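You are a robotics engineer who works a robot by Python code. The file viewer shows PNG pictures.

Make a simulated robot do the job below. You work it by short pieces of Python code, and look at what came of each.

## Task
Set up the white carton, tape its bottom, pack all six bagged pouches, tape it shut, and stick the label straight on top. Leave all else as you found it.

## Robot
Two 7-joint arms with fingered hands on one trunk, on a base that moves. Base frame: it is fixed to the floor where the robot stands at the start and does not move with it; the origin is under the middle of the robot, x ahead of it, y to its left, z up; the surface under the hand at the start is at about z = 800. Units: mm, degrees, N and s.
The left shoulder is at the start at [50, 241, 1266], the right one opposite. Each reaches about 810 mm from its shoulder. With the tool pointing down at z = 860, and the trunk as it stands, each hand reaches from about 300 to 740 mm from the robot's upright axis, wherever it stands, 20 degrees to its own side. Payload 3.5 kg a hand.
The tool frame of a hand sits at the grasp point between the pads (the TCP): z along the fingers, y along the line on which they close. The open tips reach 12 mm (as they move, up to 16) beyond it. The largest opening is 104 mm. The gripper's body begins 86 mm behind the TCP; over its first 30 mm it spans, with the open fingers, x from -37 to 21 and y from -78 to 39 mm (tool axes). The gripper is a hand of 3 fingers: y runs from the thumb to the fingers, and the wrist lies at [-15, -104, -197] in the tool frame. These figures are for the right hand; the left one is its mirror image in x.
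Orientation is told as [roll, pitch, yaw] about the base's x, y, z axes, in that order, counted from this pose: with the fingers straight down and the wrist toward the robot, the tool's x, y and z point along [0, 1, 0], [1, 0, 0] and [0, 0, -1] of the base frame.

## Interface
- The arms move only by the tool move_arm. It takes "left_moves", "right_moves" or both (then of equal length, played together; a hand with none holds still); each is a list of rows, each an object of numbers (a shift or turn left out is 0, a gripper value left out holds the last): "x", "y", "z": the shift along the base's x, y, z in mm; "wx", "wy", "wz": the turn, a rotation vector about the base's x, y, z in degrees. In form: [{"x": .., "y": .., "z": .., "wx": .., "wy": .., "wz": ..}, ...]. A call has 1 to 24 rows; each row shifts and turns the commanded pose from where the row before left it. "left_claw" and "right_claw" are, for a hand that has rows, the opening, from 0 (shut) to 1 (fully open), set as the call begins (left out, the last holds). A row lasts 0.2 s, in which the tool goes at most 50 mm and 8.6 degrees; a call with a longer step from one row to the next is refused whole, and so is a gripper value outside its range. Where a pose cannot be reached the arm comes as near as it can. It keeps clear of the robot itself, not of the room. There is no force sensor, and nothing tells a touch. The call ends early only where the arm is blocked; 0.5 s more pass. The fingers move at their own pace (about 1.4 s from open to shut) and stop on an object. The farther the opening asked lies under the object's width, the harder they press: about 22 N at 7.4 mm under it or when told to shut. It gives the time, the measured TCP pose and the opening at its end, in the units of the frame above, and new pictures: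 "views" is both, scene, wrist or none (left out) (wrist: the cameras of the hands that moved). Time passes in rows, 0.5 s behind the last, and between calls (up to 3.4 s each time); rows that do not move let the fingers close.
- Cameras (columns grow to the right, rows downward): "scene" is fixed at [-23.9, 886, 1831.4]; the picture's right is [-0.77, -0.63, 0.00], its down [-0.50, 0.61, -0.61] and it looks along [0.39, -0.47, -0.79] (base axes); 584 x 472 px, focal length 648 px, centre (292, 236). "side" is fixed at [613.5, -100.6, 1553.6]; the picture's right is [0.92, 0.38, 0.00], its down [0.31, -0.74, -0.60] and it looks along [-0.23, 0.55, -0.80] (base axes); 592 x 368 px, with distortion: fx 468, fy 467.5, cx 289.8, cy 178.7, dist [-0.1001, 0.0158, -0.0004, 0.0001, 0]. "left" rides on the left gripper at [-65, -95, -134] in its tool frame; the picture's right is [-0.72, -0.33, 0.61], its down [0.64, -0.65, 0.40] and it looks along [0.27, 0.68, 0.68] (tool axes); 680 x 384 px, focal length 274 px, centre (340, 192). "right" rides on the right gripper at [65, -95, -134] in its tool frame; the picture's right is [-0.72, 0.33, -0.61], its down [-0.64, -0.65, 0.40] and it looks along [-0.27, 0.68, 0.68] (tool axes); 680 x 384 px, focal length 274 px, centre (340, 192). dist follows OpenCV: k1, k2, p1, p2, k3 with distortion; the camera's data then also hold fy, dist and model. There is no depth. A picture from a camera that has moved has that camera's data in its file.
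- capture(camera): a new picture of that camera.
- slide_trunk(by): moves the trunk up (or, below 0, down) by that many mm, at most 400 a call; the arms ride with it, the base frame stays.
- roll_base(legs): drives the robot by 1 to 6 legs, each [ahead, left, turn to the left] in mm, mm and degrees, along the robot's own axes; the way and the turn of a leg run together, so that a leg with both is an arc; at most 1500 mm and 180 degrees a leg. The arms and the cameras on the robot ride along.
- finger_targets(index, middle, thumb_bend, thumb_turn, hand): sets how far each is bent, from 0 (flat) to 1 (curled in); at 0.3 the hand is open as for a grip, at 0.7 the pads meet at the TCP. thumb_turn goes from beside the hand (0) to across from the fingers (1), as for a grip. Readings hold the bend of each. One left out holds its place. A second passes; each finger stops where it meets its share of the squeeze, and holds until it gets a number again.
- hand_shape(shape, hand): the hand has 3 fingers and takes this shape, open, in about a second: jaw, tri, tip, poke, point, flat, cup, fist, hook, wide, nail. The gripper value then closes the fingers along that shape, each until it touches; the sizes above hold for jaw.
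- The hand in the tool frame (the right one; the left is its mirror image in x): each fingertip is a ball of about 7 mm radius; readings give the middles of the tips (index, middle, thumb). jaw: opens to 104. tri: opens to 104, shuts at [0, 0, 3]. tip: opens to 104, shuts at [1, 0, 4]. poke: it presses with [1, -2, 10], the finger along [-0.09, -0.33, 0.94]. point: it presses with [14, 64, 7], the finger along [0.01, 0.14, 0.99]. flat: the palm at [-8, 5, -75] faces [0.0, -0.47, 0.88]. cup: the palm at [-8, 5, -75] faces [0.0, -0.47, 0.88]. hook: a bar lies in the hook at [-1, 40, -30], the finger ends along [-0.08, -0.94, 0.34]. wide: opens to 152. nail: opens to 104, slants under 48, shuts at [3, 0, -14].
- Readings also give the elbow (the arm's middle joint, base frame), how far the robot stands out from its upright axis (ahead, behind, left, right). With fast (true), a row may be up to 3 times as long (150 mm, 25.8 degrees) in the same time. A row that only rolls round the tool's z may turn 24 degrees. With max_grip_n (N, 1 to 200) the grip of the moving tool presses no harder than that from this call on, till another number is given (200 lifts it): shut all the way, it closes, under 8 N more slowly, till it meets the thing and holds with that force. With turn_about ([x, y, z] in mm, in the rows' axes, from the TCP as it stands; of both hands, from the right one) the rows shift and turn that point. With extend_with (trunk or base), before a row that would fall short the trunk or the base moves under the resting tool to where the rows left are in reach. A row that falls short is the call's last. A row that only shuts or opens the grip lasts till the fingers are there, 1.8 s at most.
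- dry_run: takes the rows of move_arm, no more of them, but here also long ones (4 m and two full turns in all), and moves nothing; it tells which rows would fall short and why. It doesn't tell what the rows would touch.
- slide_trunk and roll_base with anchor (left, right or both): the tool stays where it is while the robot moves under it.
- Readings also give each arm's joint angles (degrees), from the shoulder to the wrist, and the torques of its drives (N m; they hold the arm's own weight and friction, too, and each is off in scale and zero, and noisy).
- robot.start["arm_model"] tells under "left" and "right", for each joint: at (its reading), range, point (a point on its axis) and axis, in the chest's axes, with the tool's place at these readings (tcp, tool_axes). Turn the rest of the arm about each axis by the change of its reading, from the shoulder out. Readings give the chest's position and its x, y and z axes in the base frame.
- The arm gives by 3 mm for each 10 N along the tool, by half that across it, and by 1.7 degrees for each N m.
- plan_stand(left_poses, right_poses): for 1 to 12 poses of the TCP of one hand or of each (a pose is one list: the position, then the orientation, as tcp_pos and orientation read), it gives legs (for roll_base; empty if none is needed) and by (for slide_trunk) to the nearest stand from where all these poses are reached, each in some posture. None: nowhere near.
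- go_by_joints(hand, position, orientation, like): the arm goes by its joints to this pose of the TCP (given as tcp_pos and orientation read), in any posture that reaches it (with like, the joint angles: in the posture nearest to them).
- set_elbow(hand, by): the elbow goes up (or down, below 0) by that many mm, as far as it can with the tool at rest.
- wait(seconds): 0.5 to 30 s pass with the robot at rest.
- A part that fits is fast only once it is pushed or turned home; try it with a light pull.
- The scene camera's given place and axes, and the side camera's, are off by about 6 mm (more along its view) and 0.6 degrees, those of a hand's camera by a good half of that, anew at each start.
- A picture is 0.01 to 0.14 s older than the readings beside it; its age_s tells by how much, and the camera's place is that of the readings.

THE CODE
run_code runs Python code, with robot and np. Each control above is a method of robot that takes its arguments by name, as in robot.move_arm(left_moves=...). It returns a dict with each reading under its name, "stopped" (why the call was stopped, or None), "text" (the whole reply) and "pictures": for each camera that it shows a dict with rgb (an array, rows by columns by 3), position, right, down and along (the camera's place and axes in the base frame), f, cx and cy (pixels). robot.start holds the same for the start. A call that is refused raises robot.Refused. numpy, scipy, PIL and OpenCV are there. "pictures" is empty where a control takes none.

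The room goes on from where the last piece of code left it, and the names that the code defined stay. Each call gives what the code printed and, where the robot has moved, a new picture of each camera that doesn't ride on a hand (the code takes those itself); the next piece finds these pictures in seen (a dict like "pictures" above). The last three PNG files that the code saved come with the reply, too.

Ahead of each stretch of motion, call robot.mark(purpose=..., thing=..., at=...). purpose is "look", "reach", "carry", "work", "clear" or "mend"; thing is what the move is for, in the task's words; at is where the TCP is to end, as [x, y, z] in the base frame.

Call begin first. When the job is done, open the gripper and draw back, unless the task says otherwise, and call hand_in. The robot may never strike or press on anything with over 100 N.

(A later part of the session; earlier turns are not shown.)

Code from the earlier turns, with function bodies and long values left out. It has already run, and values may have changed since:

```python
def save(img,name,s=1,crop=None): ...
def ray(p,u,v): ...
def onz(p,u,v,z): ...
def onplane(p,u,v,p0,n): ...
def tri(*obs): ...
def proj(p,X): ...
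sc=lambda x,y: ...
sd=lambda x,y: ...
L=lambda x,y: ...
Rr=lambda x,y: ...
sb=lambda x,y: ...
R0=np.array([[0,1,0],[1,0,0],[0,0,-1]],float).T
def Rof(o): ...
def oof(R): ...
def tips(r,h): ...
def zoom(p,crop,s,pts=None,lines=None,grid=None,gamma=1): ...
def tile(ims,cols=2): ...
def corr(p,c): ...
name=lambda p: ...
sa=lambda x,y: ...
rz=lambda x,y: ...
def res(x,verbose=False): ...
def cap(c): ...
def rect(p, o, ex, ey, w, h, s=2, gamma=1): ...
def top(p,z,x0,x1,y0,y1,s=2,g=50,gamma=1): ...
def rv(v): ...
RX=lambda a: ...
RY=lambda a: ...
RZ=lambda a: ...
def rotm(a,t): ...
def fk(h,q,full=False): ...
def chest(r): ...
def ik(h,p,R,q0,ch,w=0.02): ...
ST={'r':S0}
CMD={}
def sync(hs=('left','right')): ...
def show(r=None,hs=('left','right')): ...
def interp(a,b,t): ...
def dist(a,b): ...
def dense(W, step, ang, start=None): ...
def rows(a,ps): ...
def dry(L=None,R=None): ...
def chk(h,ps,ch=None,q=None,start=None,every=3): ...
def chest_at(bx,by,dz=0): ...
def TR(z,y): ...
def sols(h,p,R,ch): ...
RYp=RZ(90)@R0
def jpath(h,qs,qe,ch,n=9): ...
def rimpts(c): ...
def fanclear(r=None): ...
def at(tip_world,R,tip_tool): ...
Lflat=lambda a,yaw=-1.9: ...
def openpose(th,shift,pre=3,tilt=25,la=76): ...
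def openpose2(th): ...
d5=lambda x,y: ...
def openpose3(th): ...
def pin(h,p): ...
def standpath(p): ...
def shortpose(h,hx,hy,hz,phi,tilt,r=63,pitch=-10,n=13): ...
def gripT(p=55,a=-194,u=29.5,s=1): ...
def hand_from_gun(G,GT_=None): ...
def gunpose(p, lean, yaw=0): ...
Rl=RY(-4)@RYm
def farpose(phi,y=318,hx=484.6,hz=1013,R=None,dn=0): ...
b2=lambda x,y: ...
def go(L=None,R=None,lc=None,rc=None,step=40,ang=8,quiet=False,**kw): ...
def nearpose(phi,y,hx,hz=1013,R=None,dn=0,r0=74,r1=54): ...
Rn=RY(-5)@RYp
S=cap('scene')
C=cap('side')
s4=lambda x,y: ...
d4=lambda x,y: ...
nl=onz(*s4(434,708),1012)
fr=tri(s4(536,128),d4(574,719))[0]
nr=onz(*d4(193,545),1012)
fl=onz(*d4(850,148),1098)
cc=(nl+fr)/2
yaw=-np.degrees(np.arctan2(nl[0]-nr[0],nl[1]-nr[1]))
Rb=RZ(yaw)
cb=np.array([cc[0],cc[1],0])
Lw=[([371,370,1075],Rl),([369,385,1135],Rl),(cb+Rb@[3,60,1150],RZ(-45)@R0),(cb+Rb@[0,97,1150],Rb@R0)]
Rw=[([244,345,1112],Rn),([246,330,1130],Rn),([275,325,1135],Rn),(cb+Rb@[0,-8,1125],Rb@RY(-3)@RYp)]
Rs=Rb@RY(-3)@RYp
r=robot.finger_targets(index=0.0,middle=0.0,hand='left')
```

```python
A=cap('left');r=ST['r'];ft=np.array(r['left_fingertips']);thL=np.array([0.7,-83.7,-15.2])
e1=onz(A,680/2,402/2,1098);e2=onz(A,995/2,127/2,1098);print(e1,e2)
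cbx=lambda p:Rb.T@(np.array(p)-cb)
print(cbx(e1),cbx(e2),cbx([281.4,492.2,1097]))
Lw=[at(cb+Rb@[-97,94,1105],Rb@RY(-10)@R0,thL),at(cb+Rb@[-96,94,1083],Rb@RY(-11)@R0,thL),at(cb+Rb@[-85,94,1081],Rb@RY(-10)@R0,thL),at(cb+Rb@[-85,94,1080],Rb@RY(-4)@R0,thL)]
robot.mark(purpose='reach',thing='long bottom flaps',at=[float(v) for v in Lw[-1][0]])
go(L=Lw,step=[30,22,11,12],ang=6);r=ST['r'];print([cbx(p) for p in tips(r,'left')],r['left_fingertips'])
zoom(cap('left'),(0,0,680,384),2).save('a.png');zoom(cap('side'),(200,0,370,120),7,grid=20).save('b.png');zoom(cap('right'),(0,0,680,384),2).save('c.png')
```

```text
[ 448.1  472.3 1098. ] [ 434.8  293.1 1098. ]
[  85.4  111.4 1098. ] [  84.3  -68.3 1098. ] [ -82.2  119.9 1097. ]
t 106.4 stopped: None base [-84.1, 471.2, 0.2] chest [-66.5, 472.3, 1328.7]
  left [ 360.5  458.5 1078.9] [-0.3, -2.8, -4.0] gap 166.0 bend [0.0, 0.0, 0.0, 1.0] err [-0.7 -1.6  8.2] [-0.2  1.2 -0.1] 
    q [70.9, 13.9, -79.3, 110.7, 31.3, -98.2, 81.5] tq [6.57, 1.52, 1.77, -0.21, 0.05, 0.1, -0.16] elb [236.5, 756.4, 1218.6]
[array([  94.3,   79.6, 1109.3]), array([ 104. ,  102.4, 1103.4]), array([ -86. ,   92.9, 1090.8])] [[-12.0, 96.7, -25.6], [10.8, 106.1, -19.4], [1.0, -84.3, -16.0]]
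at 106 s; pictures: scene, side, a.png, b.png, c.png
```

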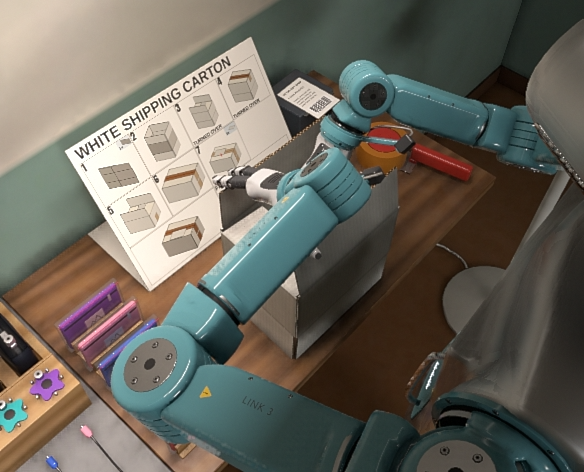

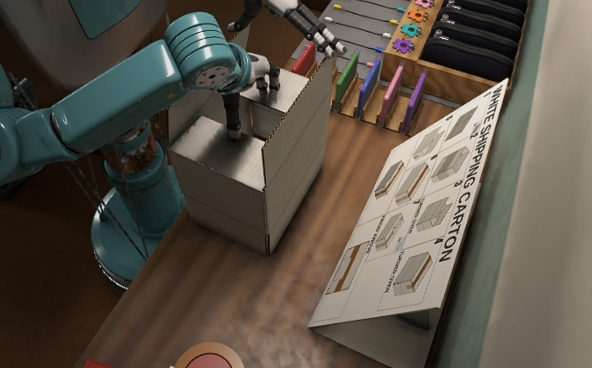

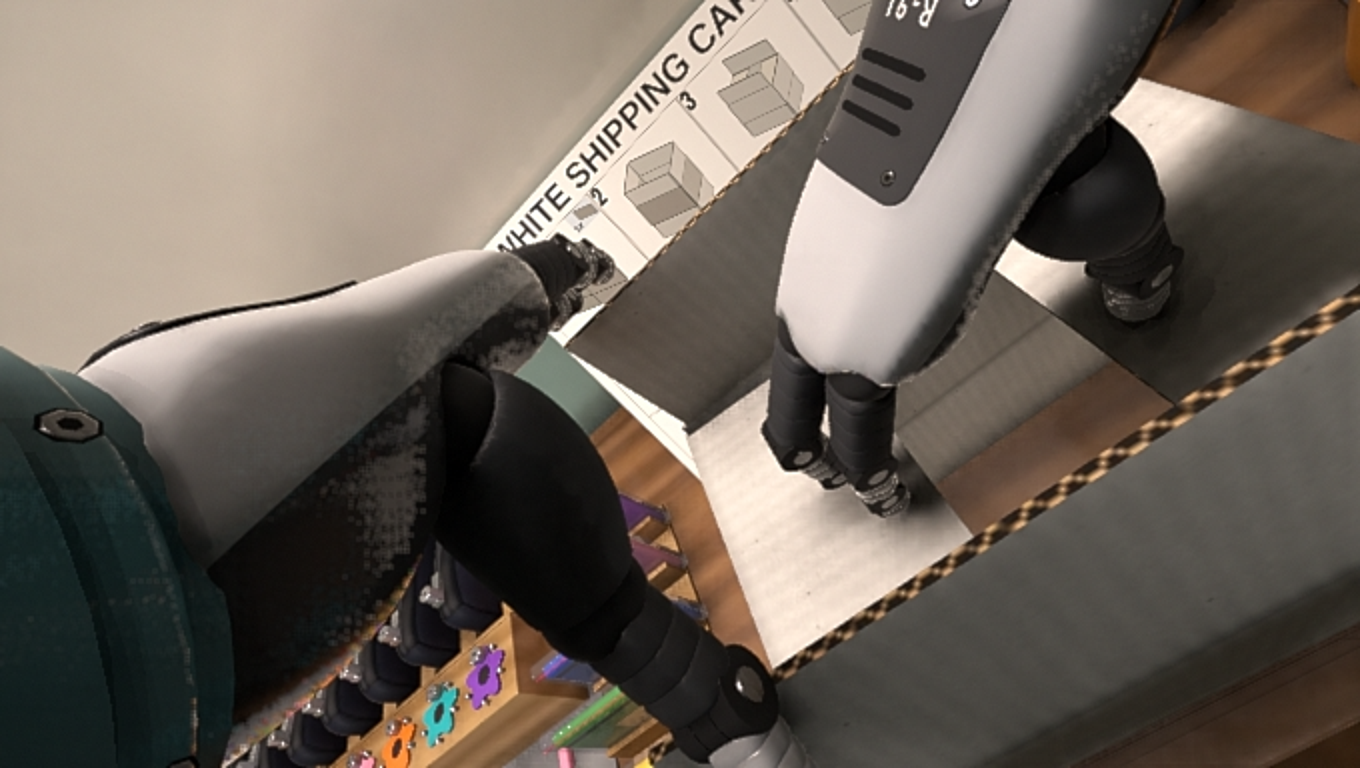

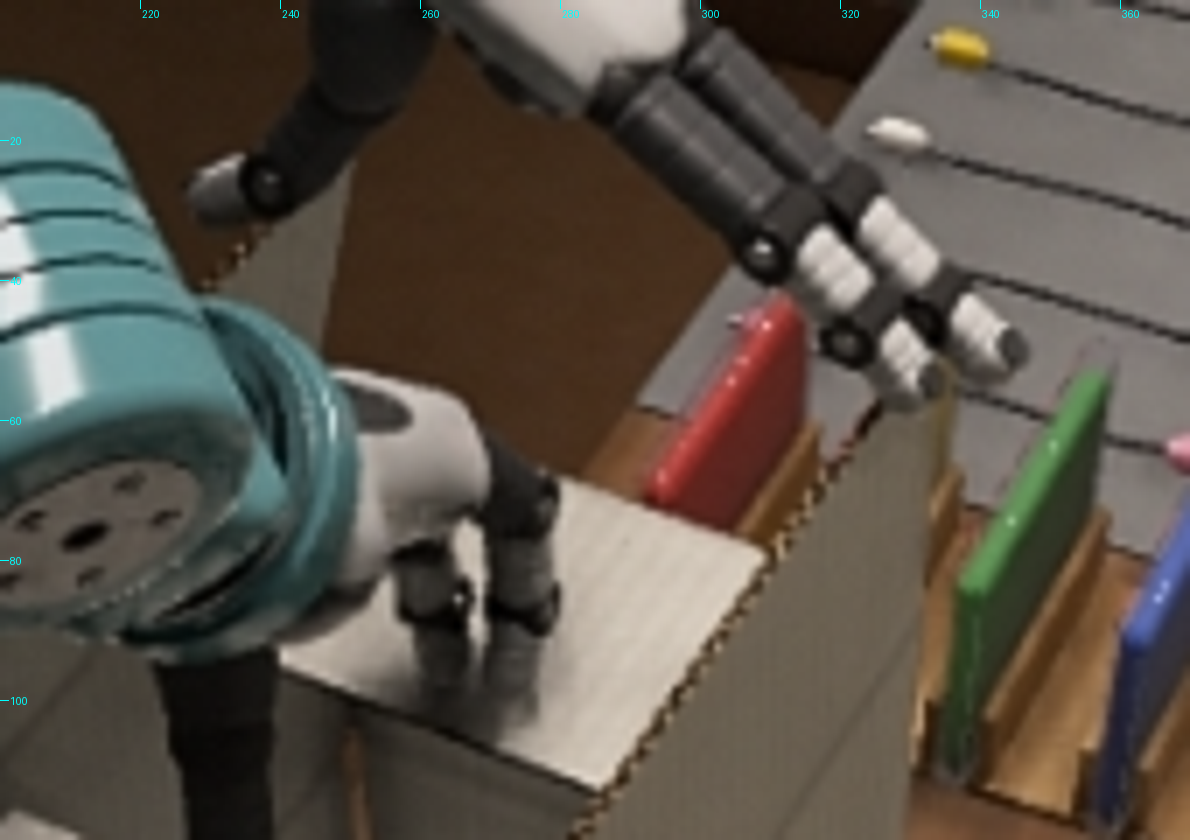

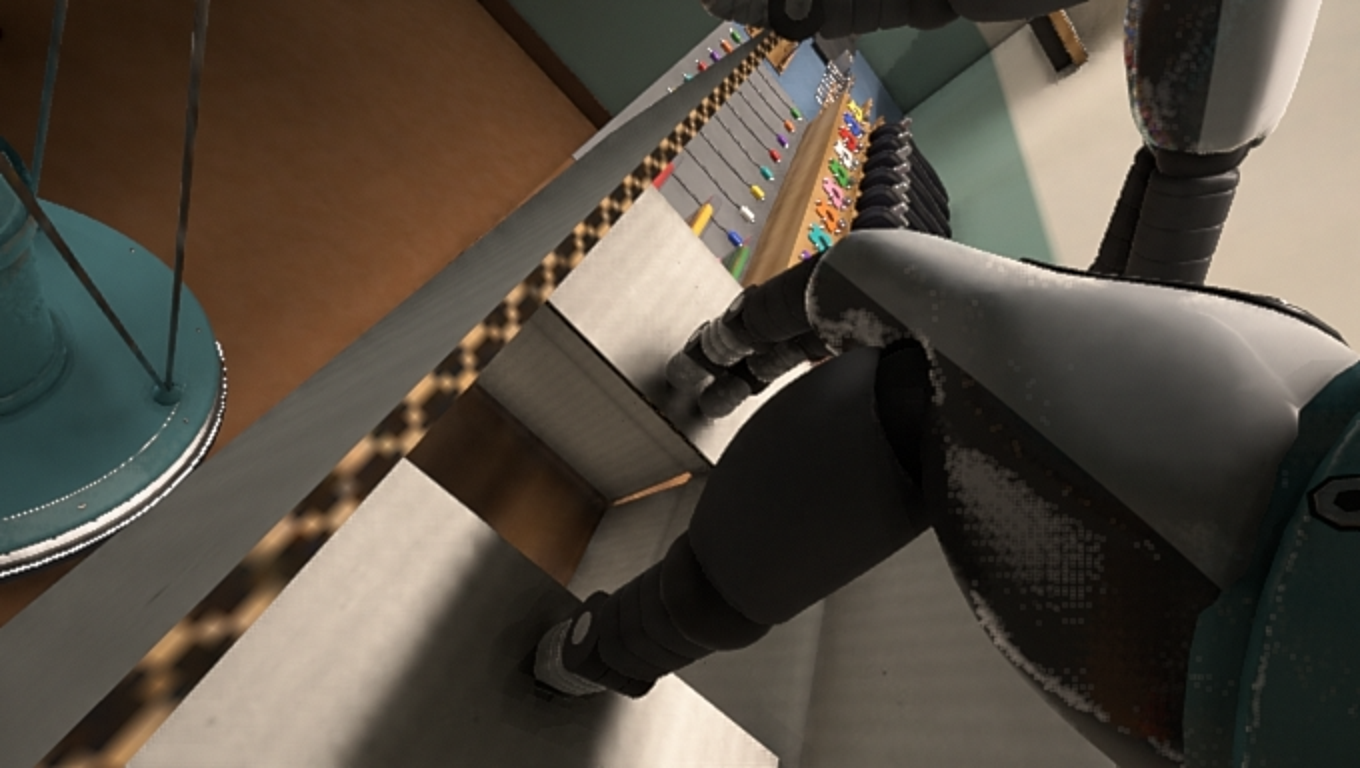

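```python
robot.mark(purpose='work',thing='long bottom flaps',at=[float(v) for v in cb+Rb@[0,94,1080]])
P1=at(cb+Rb@[-85,94,1090],Rb@RY(0)@R0,thL)
go(L=[P1],quiet=True)
go(L=[(P1[0]+[0,0,d],P1[1]) for d in (1,3,5,6,6)],lc=0.72)
r=ST['r'];print([cbx(p) for p in tips(r,'left')],r['left_fingertips'],r['left_shape'])
zoom(cap('left'),(0,0,680,384),2).save('a.png');zoom(cap('side'),(140,0,370,270),4,grid=20).save('b.png');zoom(cap('right'),(0,0,680,384),2).save('c.png')
```

```text
t 108.2 stopped: None base [-84.1, 471.2, 0.2] chest [-64.4, 471.9, 1329.2]
  left [ 359.1  460.8 1082.1] [0.1, 0.1, -3.7] gap 137.6 bend [0.2, 0.25, 0.0, 1.0] err [-1.2  0.6  1.3] [0.1 0.1 0.2] 
    q [72.3, 13.7, -78.5, 109.2, 35.6, -98.6, 80.9] tq [12.54, -1.18, 6.2, 1.78, -0.32, 0.14, -0.06] elb [235.3, 756.7, 1228.9]
[array([  72.2,   88.7, 1091.4]), array([  65.4,  105.5, 1080.5]), array([ -82.8,   93.3, 1095.4])] [[-5.4, 74.7, -9.4], [11.4, 68.0, 1.5], [-0.3, -80.2, -13.2]] wide
at 108 s; pictures: scene, side, a.png, b.png, c.png
```

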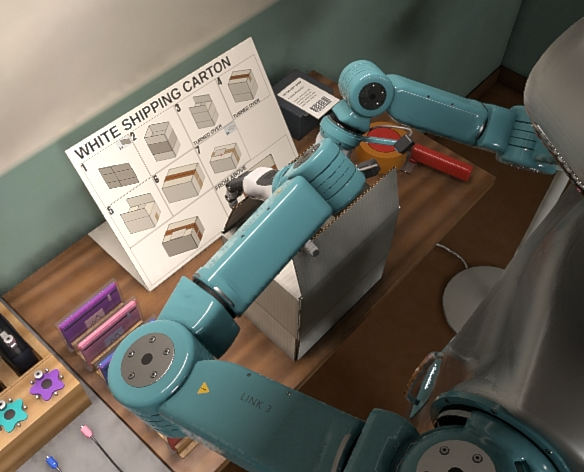

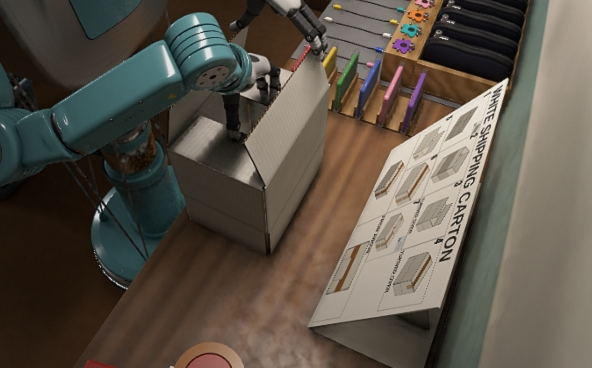

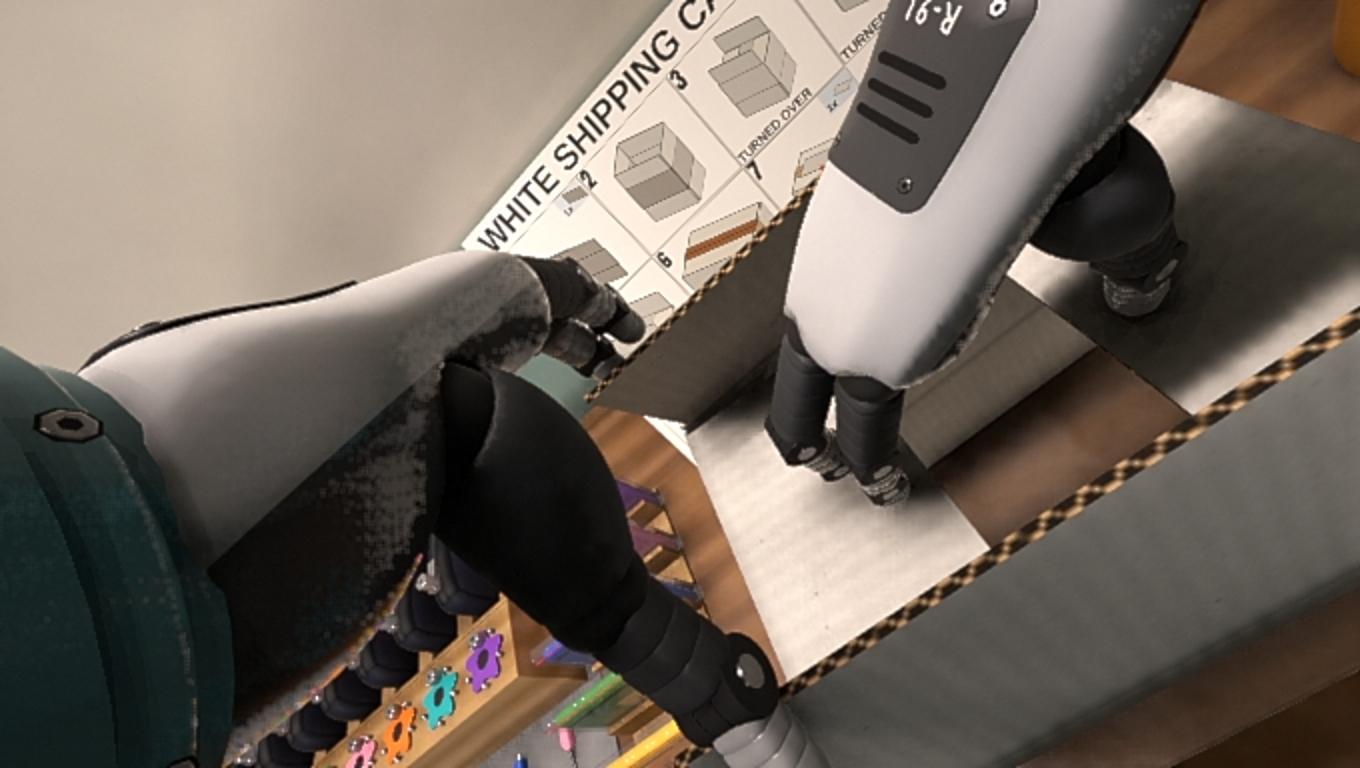

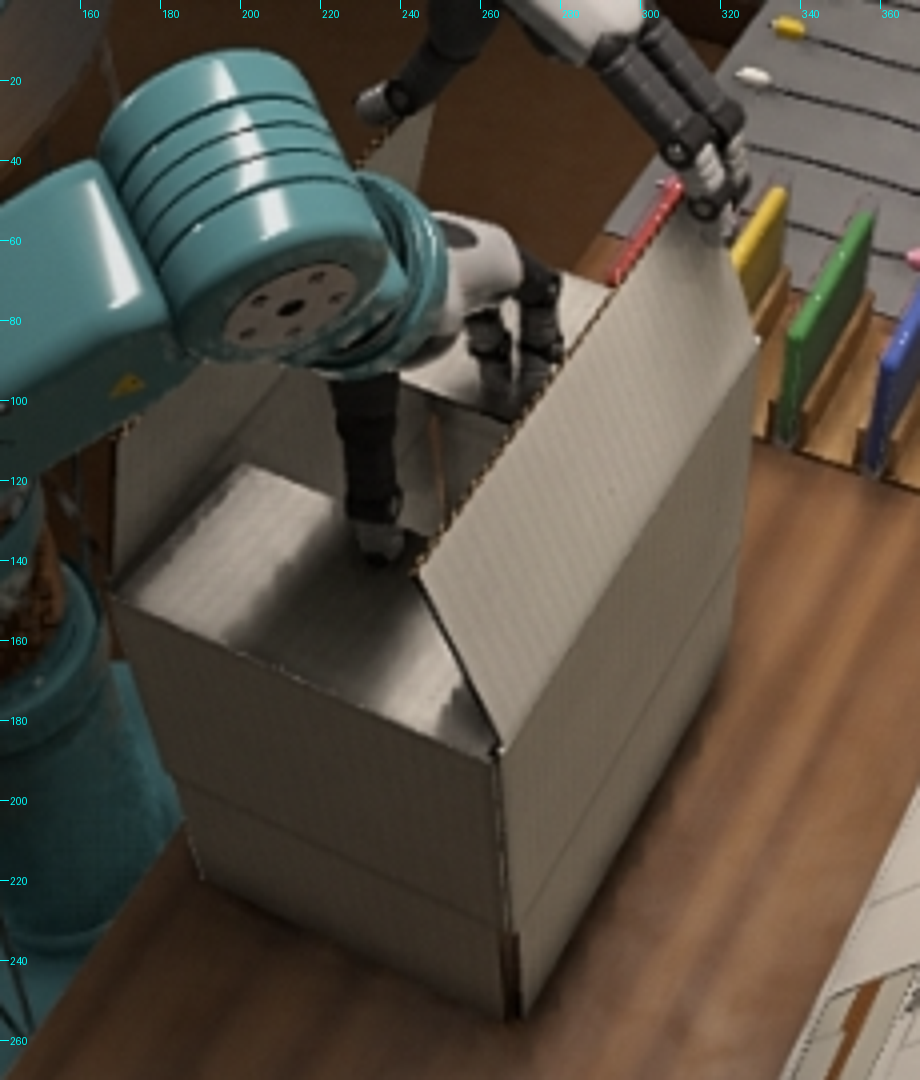

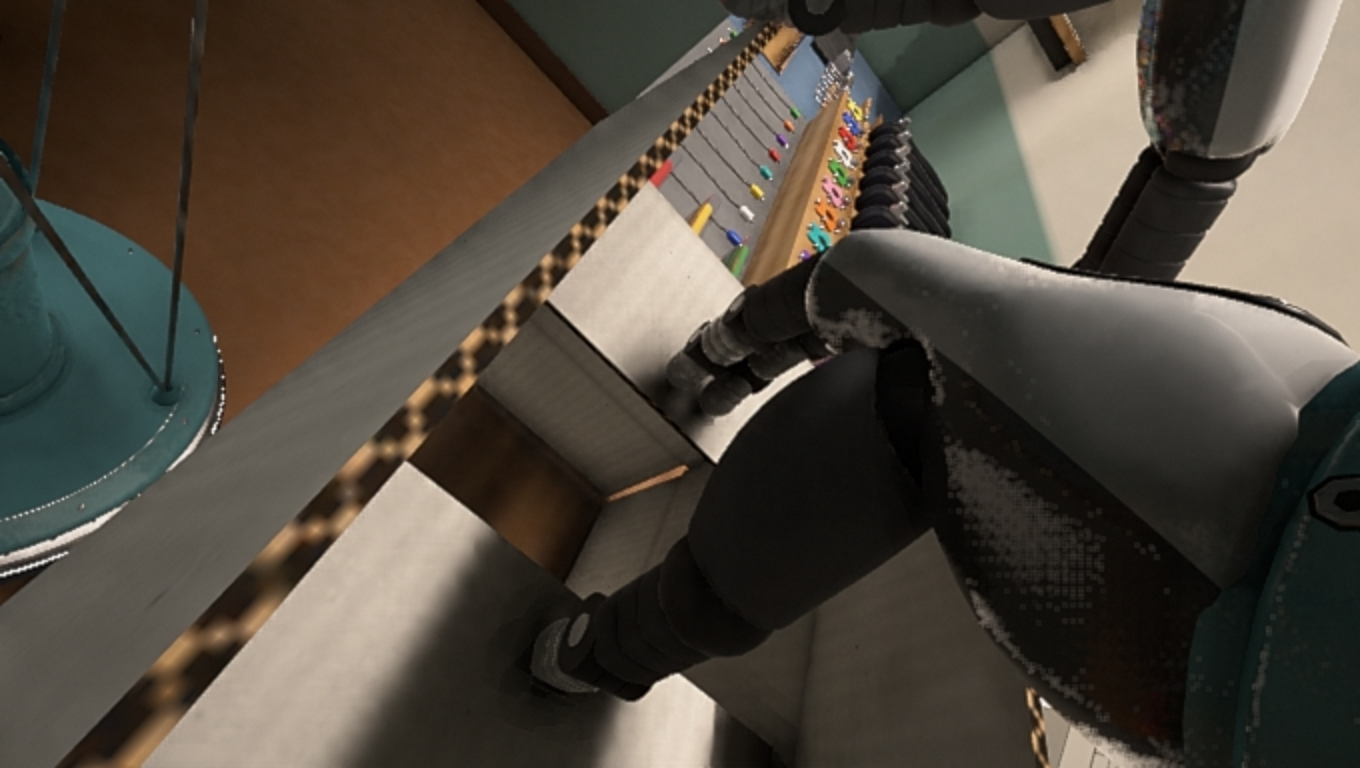

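```python
p,R=CMD['left']
go(L=[(p+[0,0,-d],R) for d in (1,2,3,4,5,6)],lc=0.66)
r=ST['r'];print([cbx(p) for p in tips(r,'left')],r['left_fingertips'],r['left_shape'])
zoom(cap('left'),(0,0,680,384),2).save('a.png');zoom(cap('side'),(140,0,370,270),4,grid=20).save('b.png')
```

```text
t 110.0 stopped: None base [-84.1, 471.3, 0.2] chest [-64.9, 472.2, 1329.3]
  left [ 361.1  461.7 1080.3] [0.0, 0.1, -3.7] gap 137.5 bend [0.2, 0.26, 0.0, 1.0] err [0.8 1.5 5.5] [0.  0.1 0.2] 
    q [72.1, 13.6, -78.5, 108.8, 35.4, -98.2, 80.8] tq [8.83, -0.52, 3.21, 1.06, 0.34, 0.05, -0.09] elb [236.5, 755.7, 1224.2]
[array([  74.1,   89.7, 1089.6]), array([  66.8,  105. , 1079.4]), array([ -82. ,   94.9, 1093.3])] [[-5.4, 74.7, -9.4], [9.9, 67.5, 0.8], [0.3, -81.4, -12.9]] wide
at 110 s; pictures: scene, side, a.png, b.png
```

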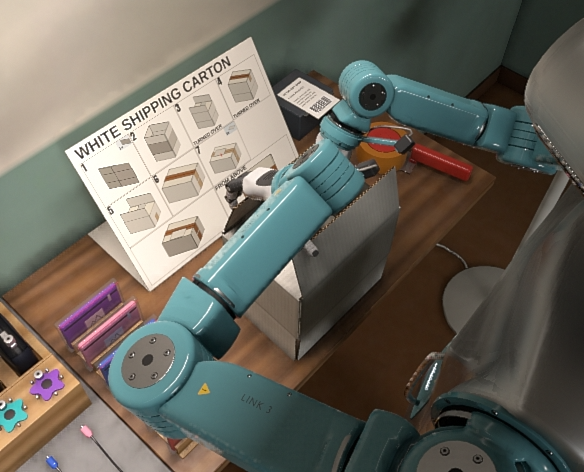

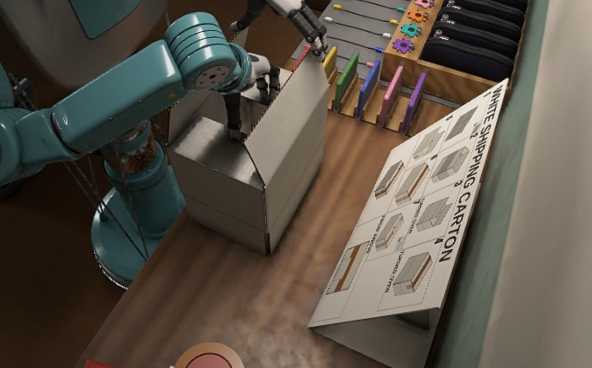

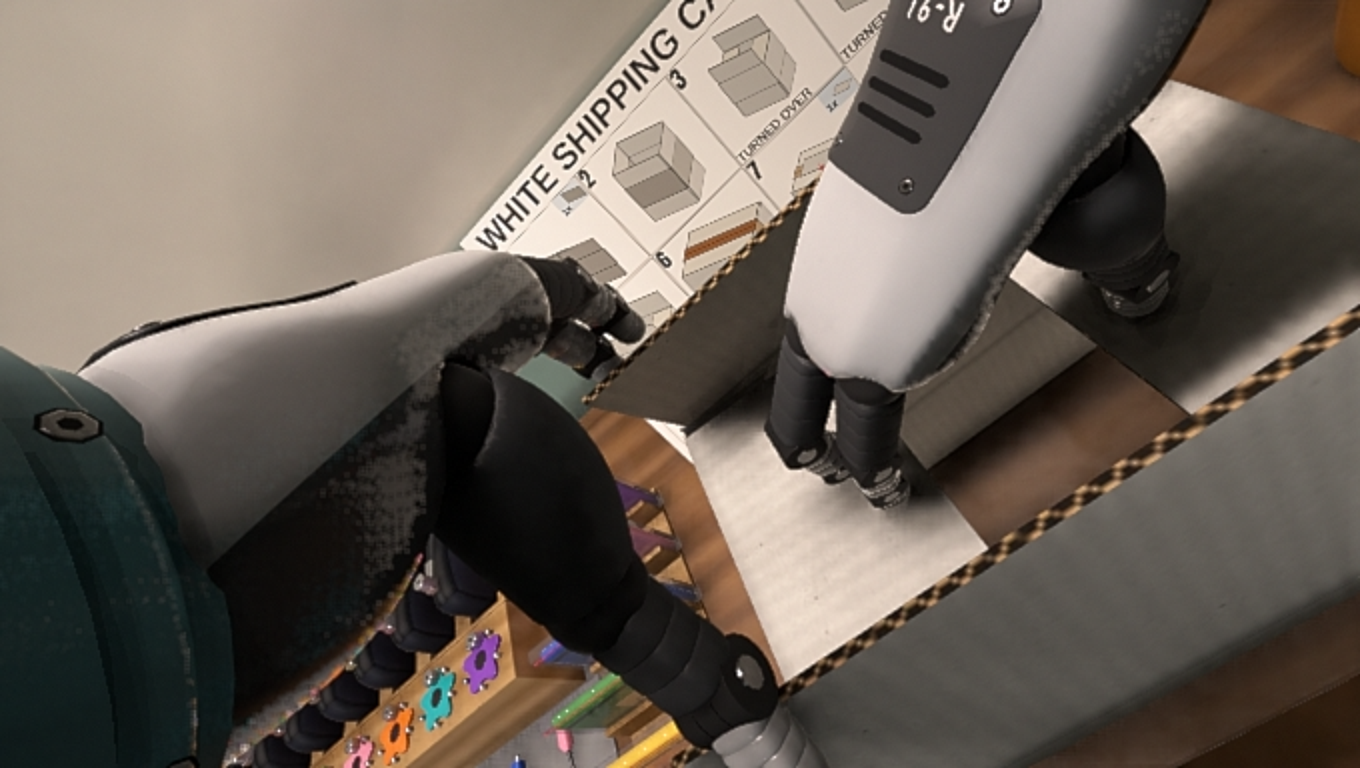

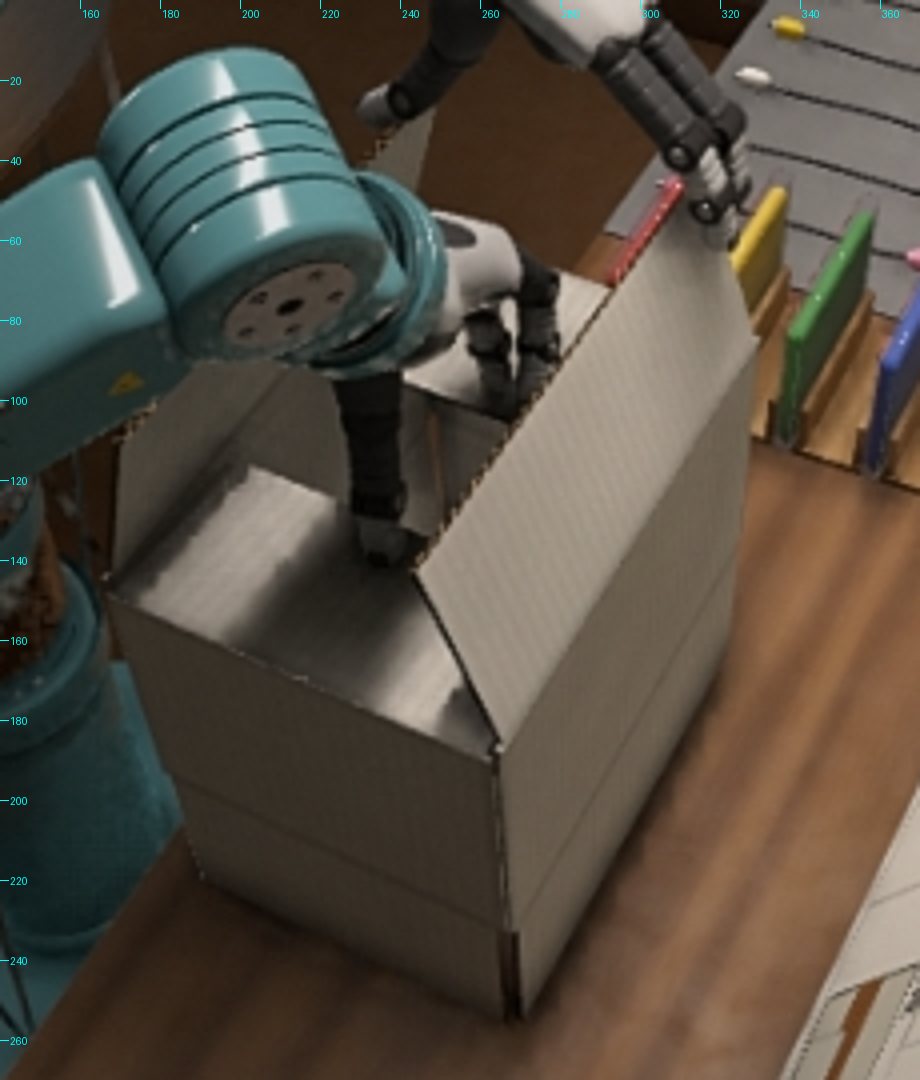

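```python
p,R=CMD['left']
go(L=[(p+[0,0,8],R)],quiet=True)
r=robot.finger_targets(index=0.30,middle=0.34,thumb_bend=0.28,thumb_turn=0.98,hand='left');ST['r']=r;show(hs=['left'])
print([cbx(p) for p in tips(r,'left')],r['left_fingertips'],r['left_shape'])
zoom(cap('left'),(0,0,680,384),2).save('a.png');zoom(cap('side'),(140,0,370,270),4,grid=20).save('b.png')
```

```text
t 112.1 stopped: None base [-84.1, 471.2, 0.2] chest [-64.6, 472.1, 1329.2]
  left [ 359.9  460.8 1083.7] [0.0, 0.0, -4.0] gap 126.5 bend [0.29, 0.31, 0.0, 0.93] err [-0.4  0.6  0.9] [ 0.   0.  -0.1] 
    q [72.4, 13.8, -78.2, 109.5, 35.6, -98.6, 80.6] tq [11.75, -0.86, 5.73, 1.8, -0.35, 0.28, 0.16] elb [236.0, 759.3, 1230.5]
[array([  60.2,   87.4, 1082.9]), array([  57.1,  104.5, 1080.5]), array([ -80.7,   78.4, 1092.1])] [[-6.4, 62.0, 0.8], [10.7, 58.9, 3.2], [-15.6, -78.9, -8.4]] fingers
at 112 s; pictures: scene, side, a.png, b.png
```

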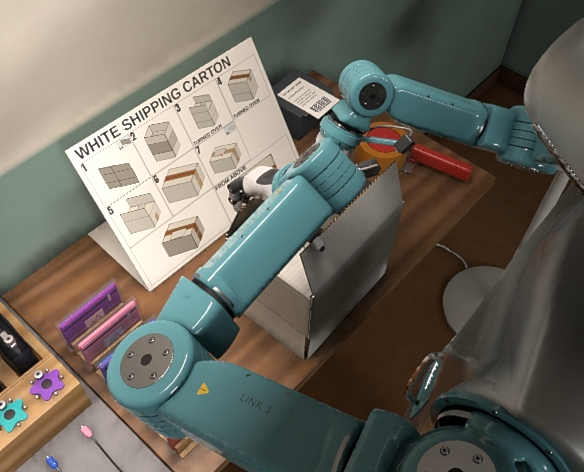

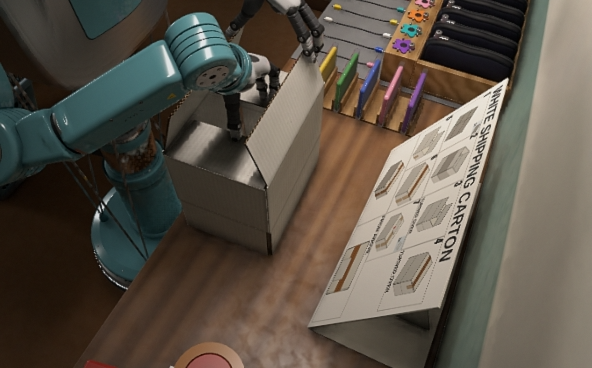

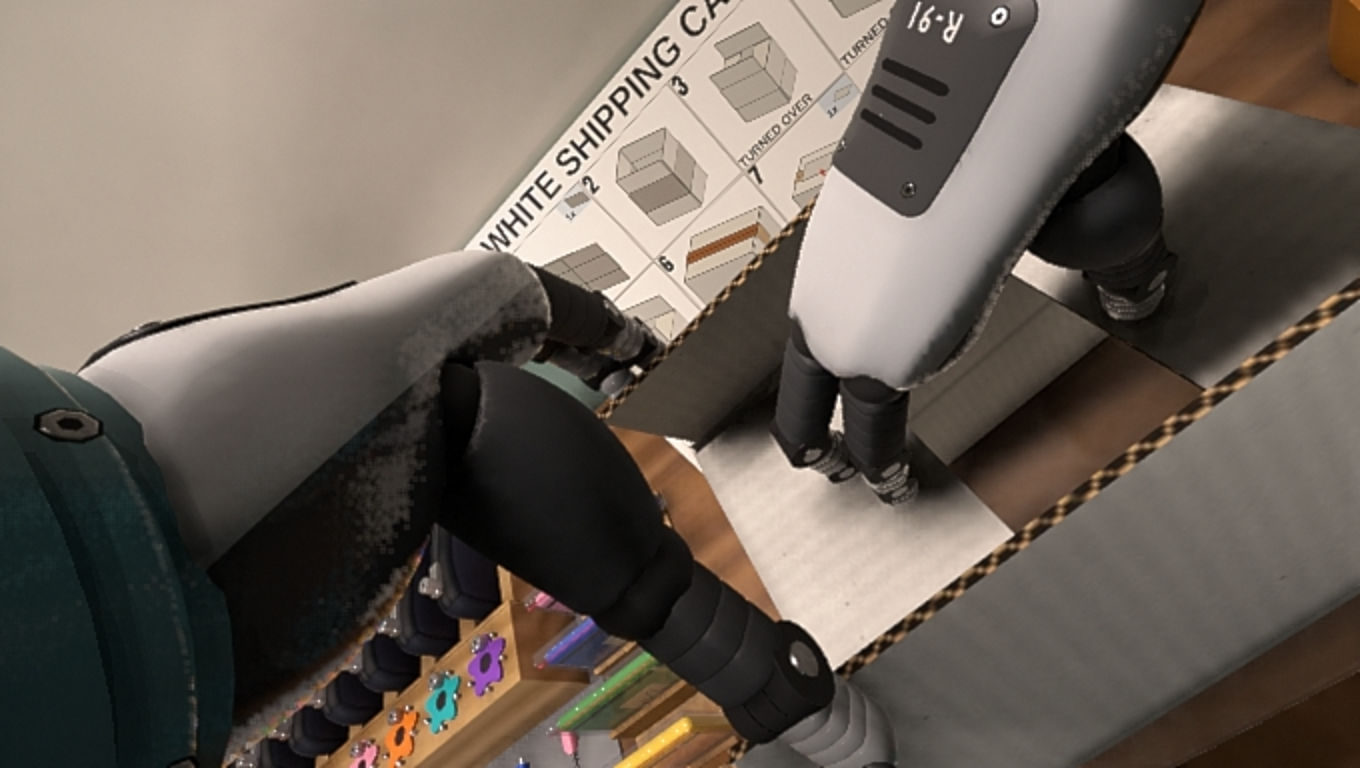

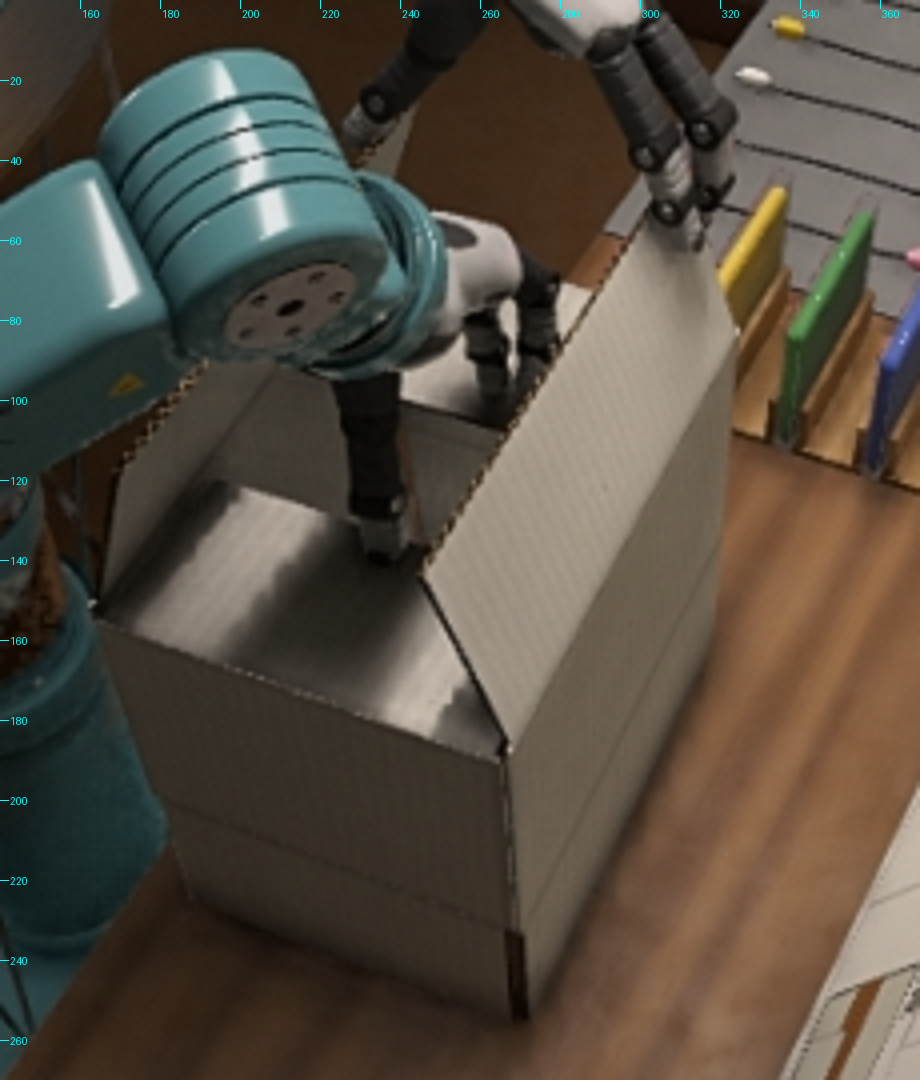

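```python
robot.mark(purpose='carry',thing='white carton',at=[400,367,1016])
pl,Rl_=CMD['left'];pr,Rr2=CMD['right']
go([(pl+[14,0,-2],RZ(2)@Rl_),(pl+[56,0,-2],RZ(3)@Rl_)],[(pr+[6,0,0],Rr2),(pr+[45,0,0],RZ(3)@Rr2)],step=12)
r=ST['r'];print(tips(r,'left'),r['left_fingertips'])
S=cap('scene');C=cap('side')
zoom(S,(190,120,440,380),4,grid=20).save('a.png');zoom(C,(140,0,370,280),4,grid=20).save('b.png');zoom(cap('left'),(0,0,680,384),2).save('c.png')
```

```text
t 113.8 stopped: None base [-84.1, 471.3, 0.2] chest [-65.8, 472.3, 1329.4]
  left [ 415.7  460.5 1081.9] [-0.3, 0.0, -0.9] gap 120.5 bend [0.32, 0.37, 0.0, 0.91] err [-0.6  0.3  1.1] [-0.3  0.  -0. ] 
    q [73.4, 11.3, -76.4, 96.4, 35.5, -92.7, 75.5] tq [11.74, -0.05, 5.06, 1.12, -0.62, 0.15, 0.01] elb [243.1, 745.0, 1234.8]
  right [ 397.8  368.2 1015.7] [-2.7, -0.5, 89.1] gap 88.4 bend [0.36, 0.37, 0.35, 0.98] err [-2.5  1.2 -0.3] [ 0.5  0.3 -0. ] 
    q [47.2, 24.2, -38.3, 86.5, 72.8, -83.8, -51.9] tq [12.1, 1.02, 3.02, 3.13, 0.06, 0.48, 0.05] elb [168.1, 125.5, 1139.0]
[[ 471.5  453.9 1077.7]
 [ 465.3  469.2 1077.6]
 [ 337.3  445.3 1089.2]] [[-5.7, 55.9, 4.2], [9.5, 49.5, 4.3], [-16.5, -78.2, -7.2]]
at 114 s; pictures: scene, side, a.png, b.png, c.png
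```

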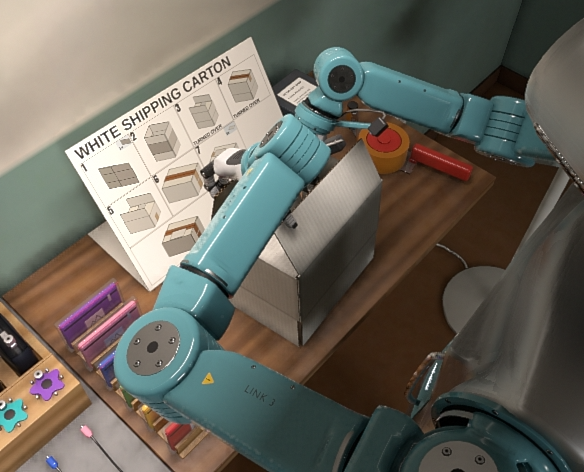

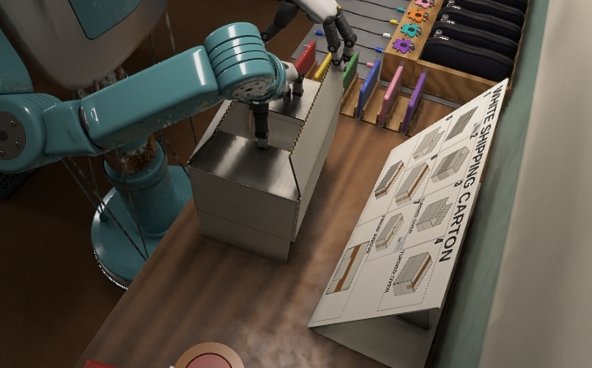

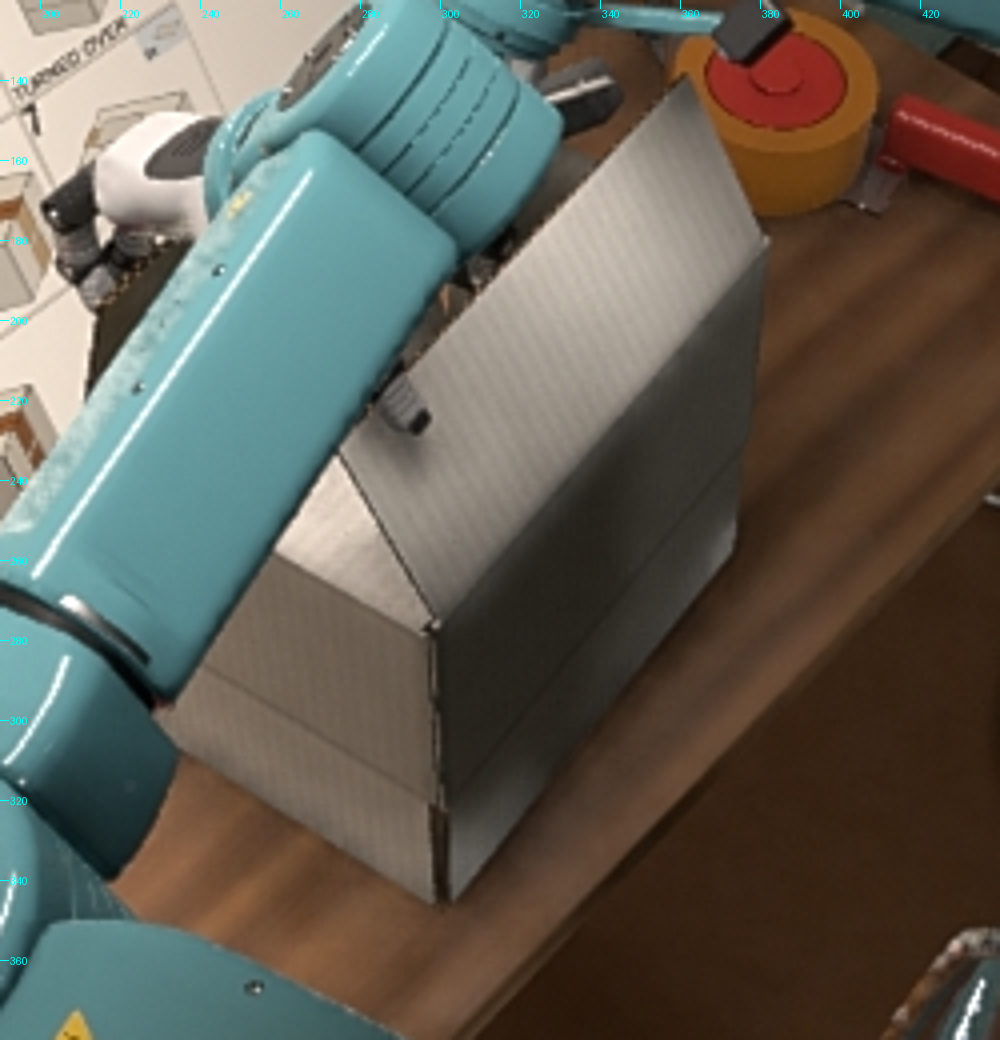

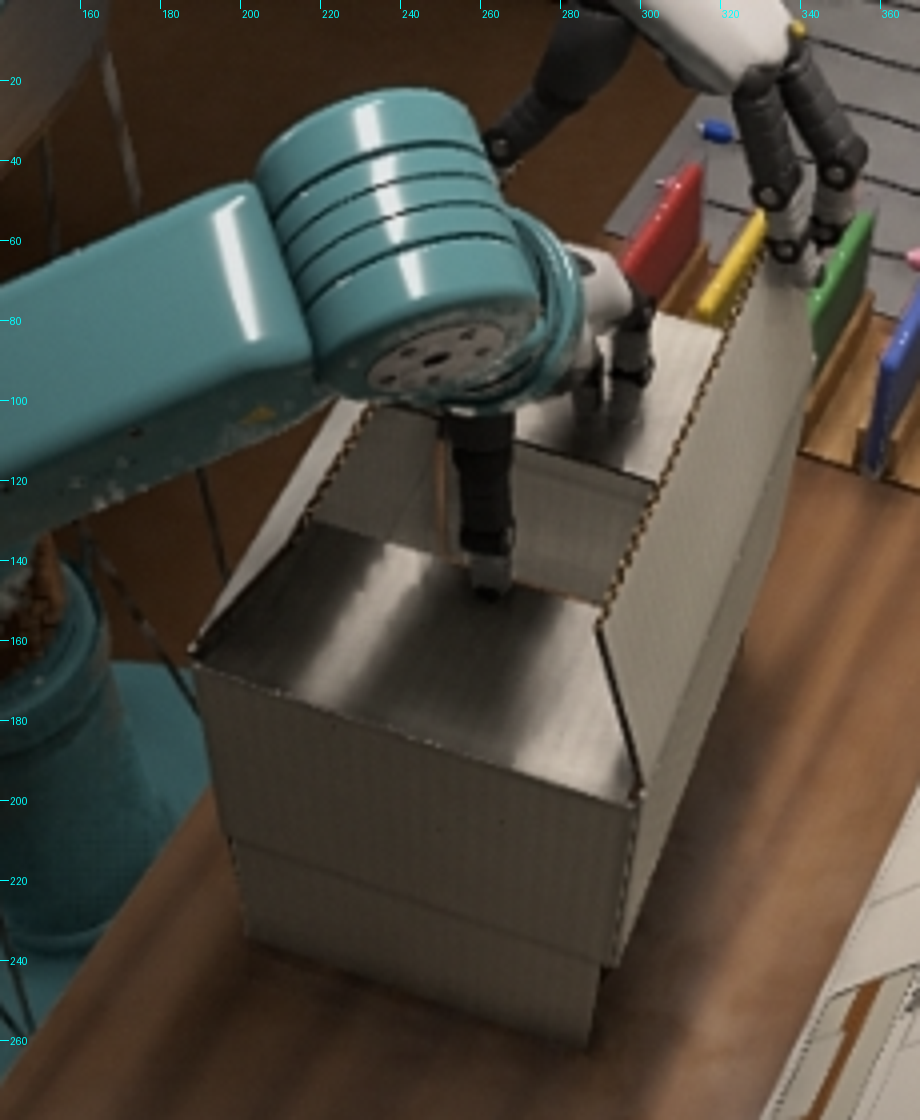

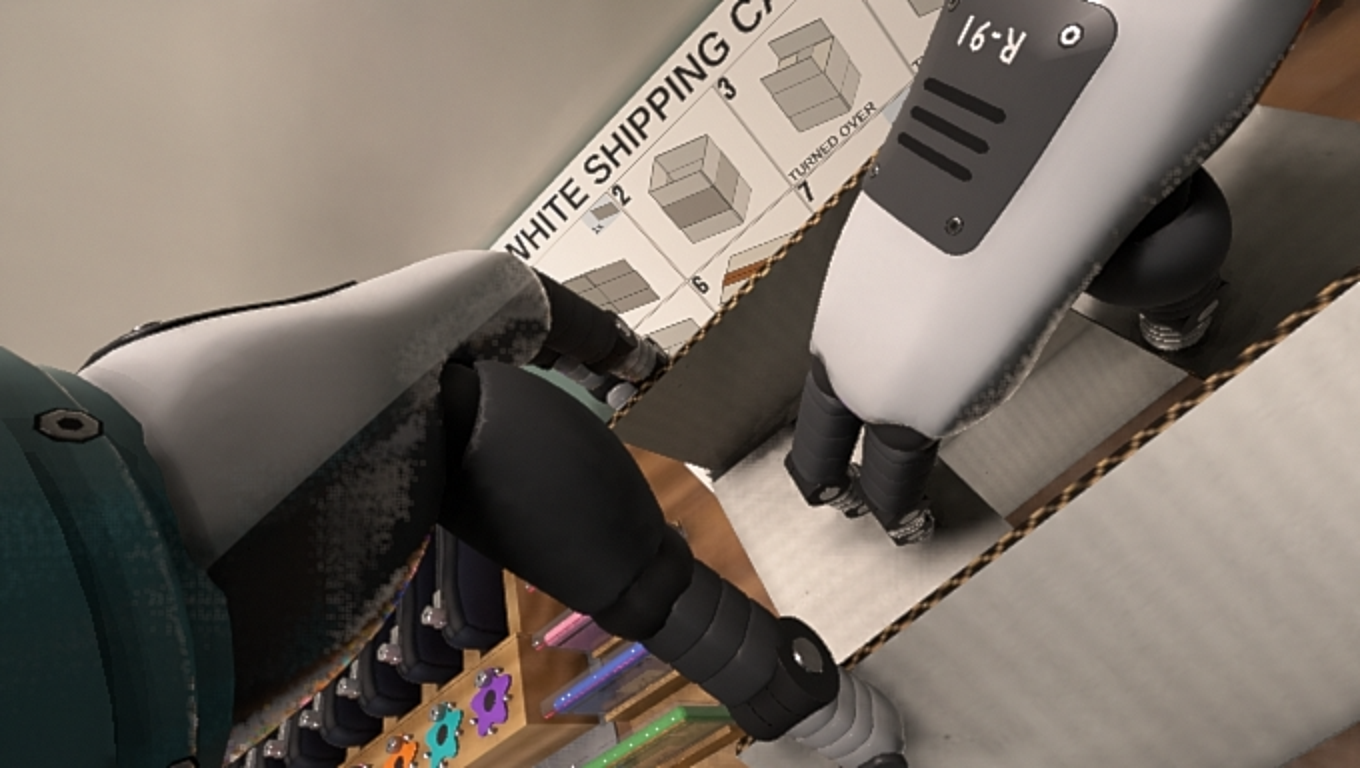

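```python
S=cap('scene'); C=cap('side'); Lp=cap('left'); Rp=cap('right')
from PIL import Image
def sv(img,name):
    Image.fromarray(np.asarray(img).astype(np.uint8)).save(name)
import cv2
sv(cv2.resize(S['rgb'],None,fx=2,fy=2,interpolation=cv2.INTER_CUBIC),'a.png')
sv(cv2.resize(C['rgb'],None,fx=2,fy=2,interpolation=cv2.INTER_CUBIC),'b.png')
sv(cv2.resize(np.vstack([Lp['rgb'],Rp['rgb']]),None,fx=1.5,fy=1.5,interpolation=cv2.INTER_CUBIC),'c.png')
show()
```

```text
t 113.8 stopped: None base [-84.1, 471.3, 0.2] chest [-65.8, 472.3, 1329.4]
  left [ 415.7  460.5 1081.9] [-0.3, 0.0, -0.9] gap 120.5 bend [0.32, 0.37, 0.0, 0.91] err [-0.6  0.3  1.1] [-0.3  0.  -0. ] 
    q [73.4, 11.3, -76.4, 96.4, 35.5, -92.7, 75.5] tq [11.74, -0.05, 5.06, 1.12, -0.62, 0.15, 0.01] elb [243.1, 745.0, 1234.8]
  right [ 397.8  368.2 1015.7] [-2.7, -0.5, 89.1] gap 88.4 bend [0.36, 0.37, 0.35, 0.98] err [-2.5  1.2 -0.3] [ 0.5  0.3 -0. ] 
    q [47.2, 24.2, -38.3, 86.5, 72.8, -83.8, -51.9] tq [12.1, 1.02, 3.02, 3.13, 0.06, 0.48, 0.05] elb [168.1, 125.5, 1139.0]
at 114 s; pictures: a.png, b.png, c.png
```

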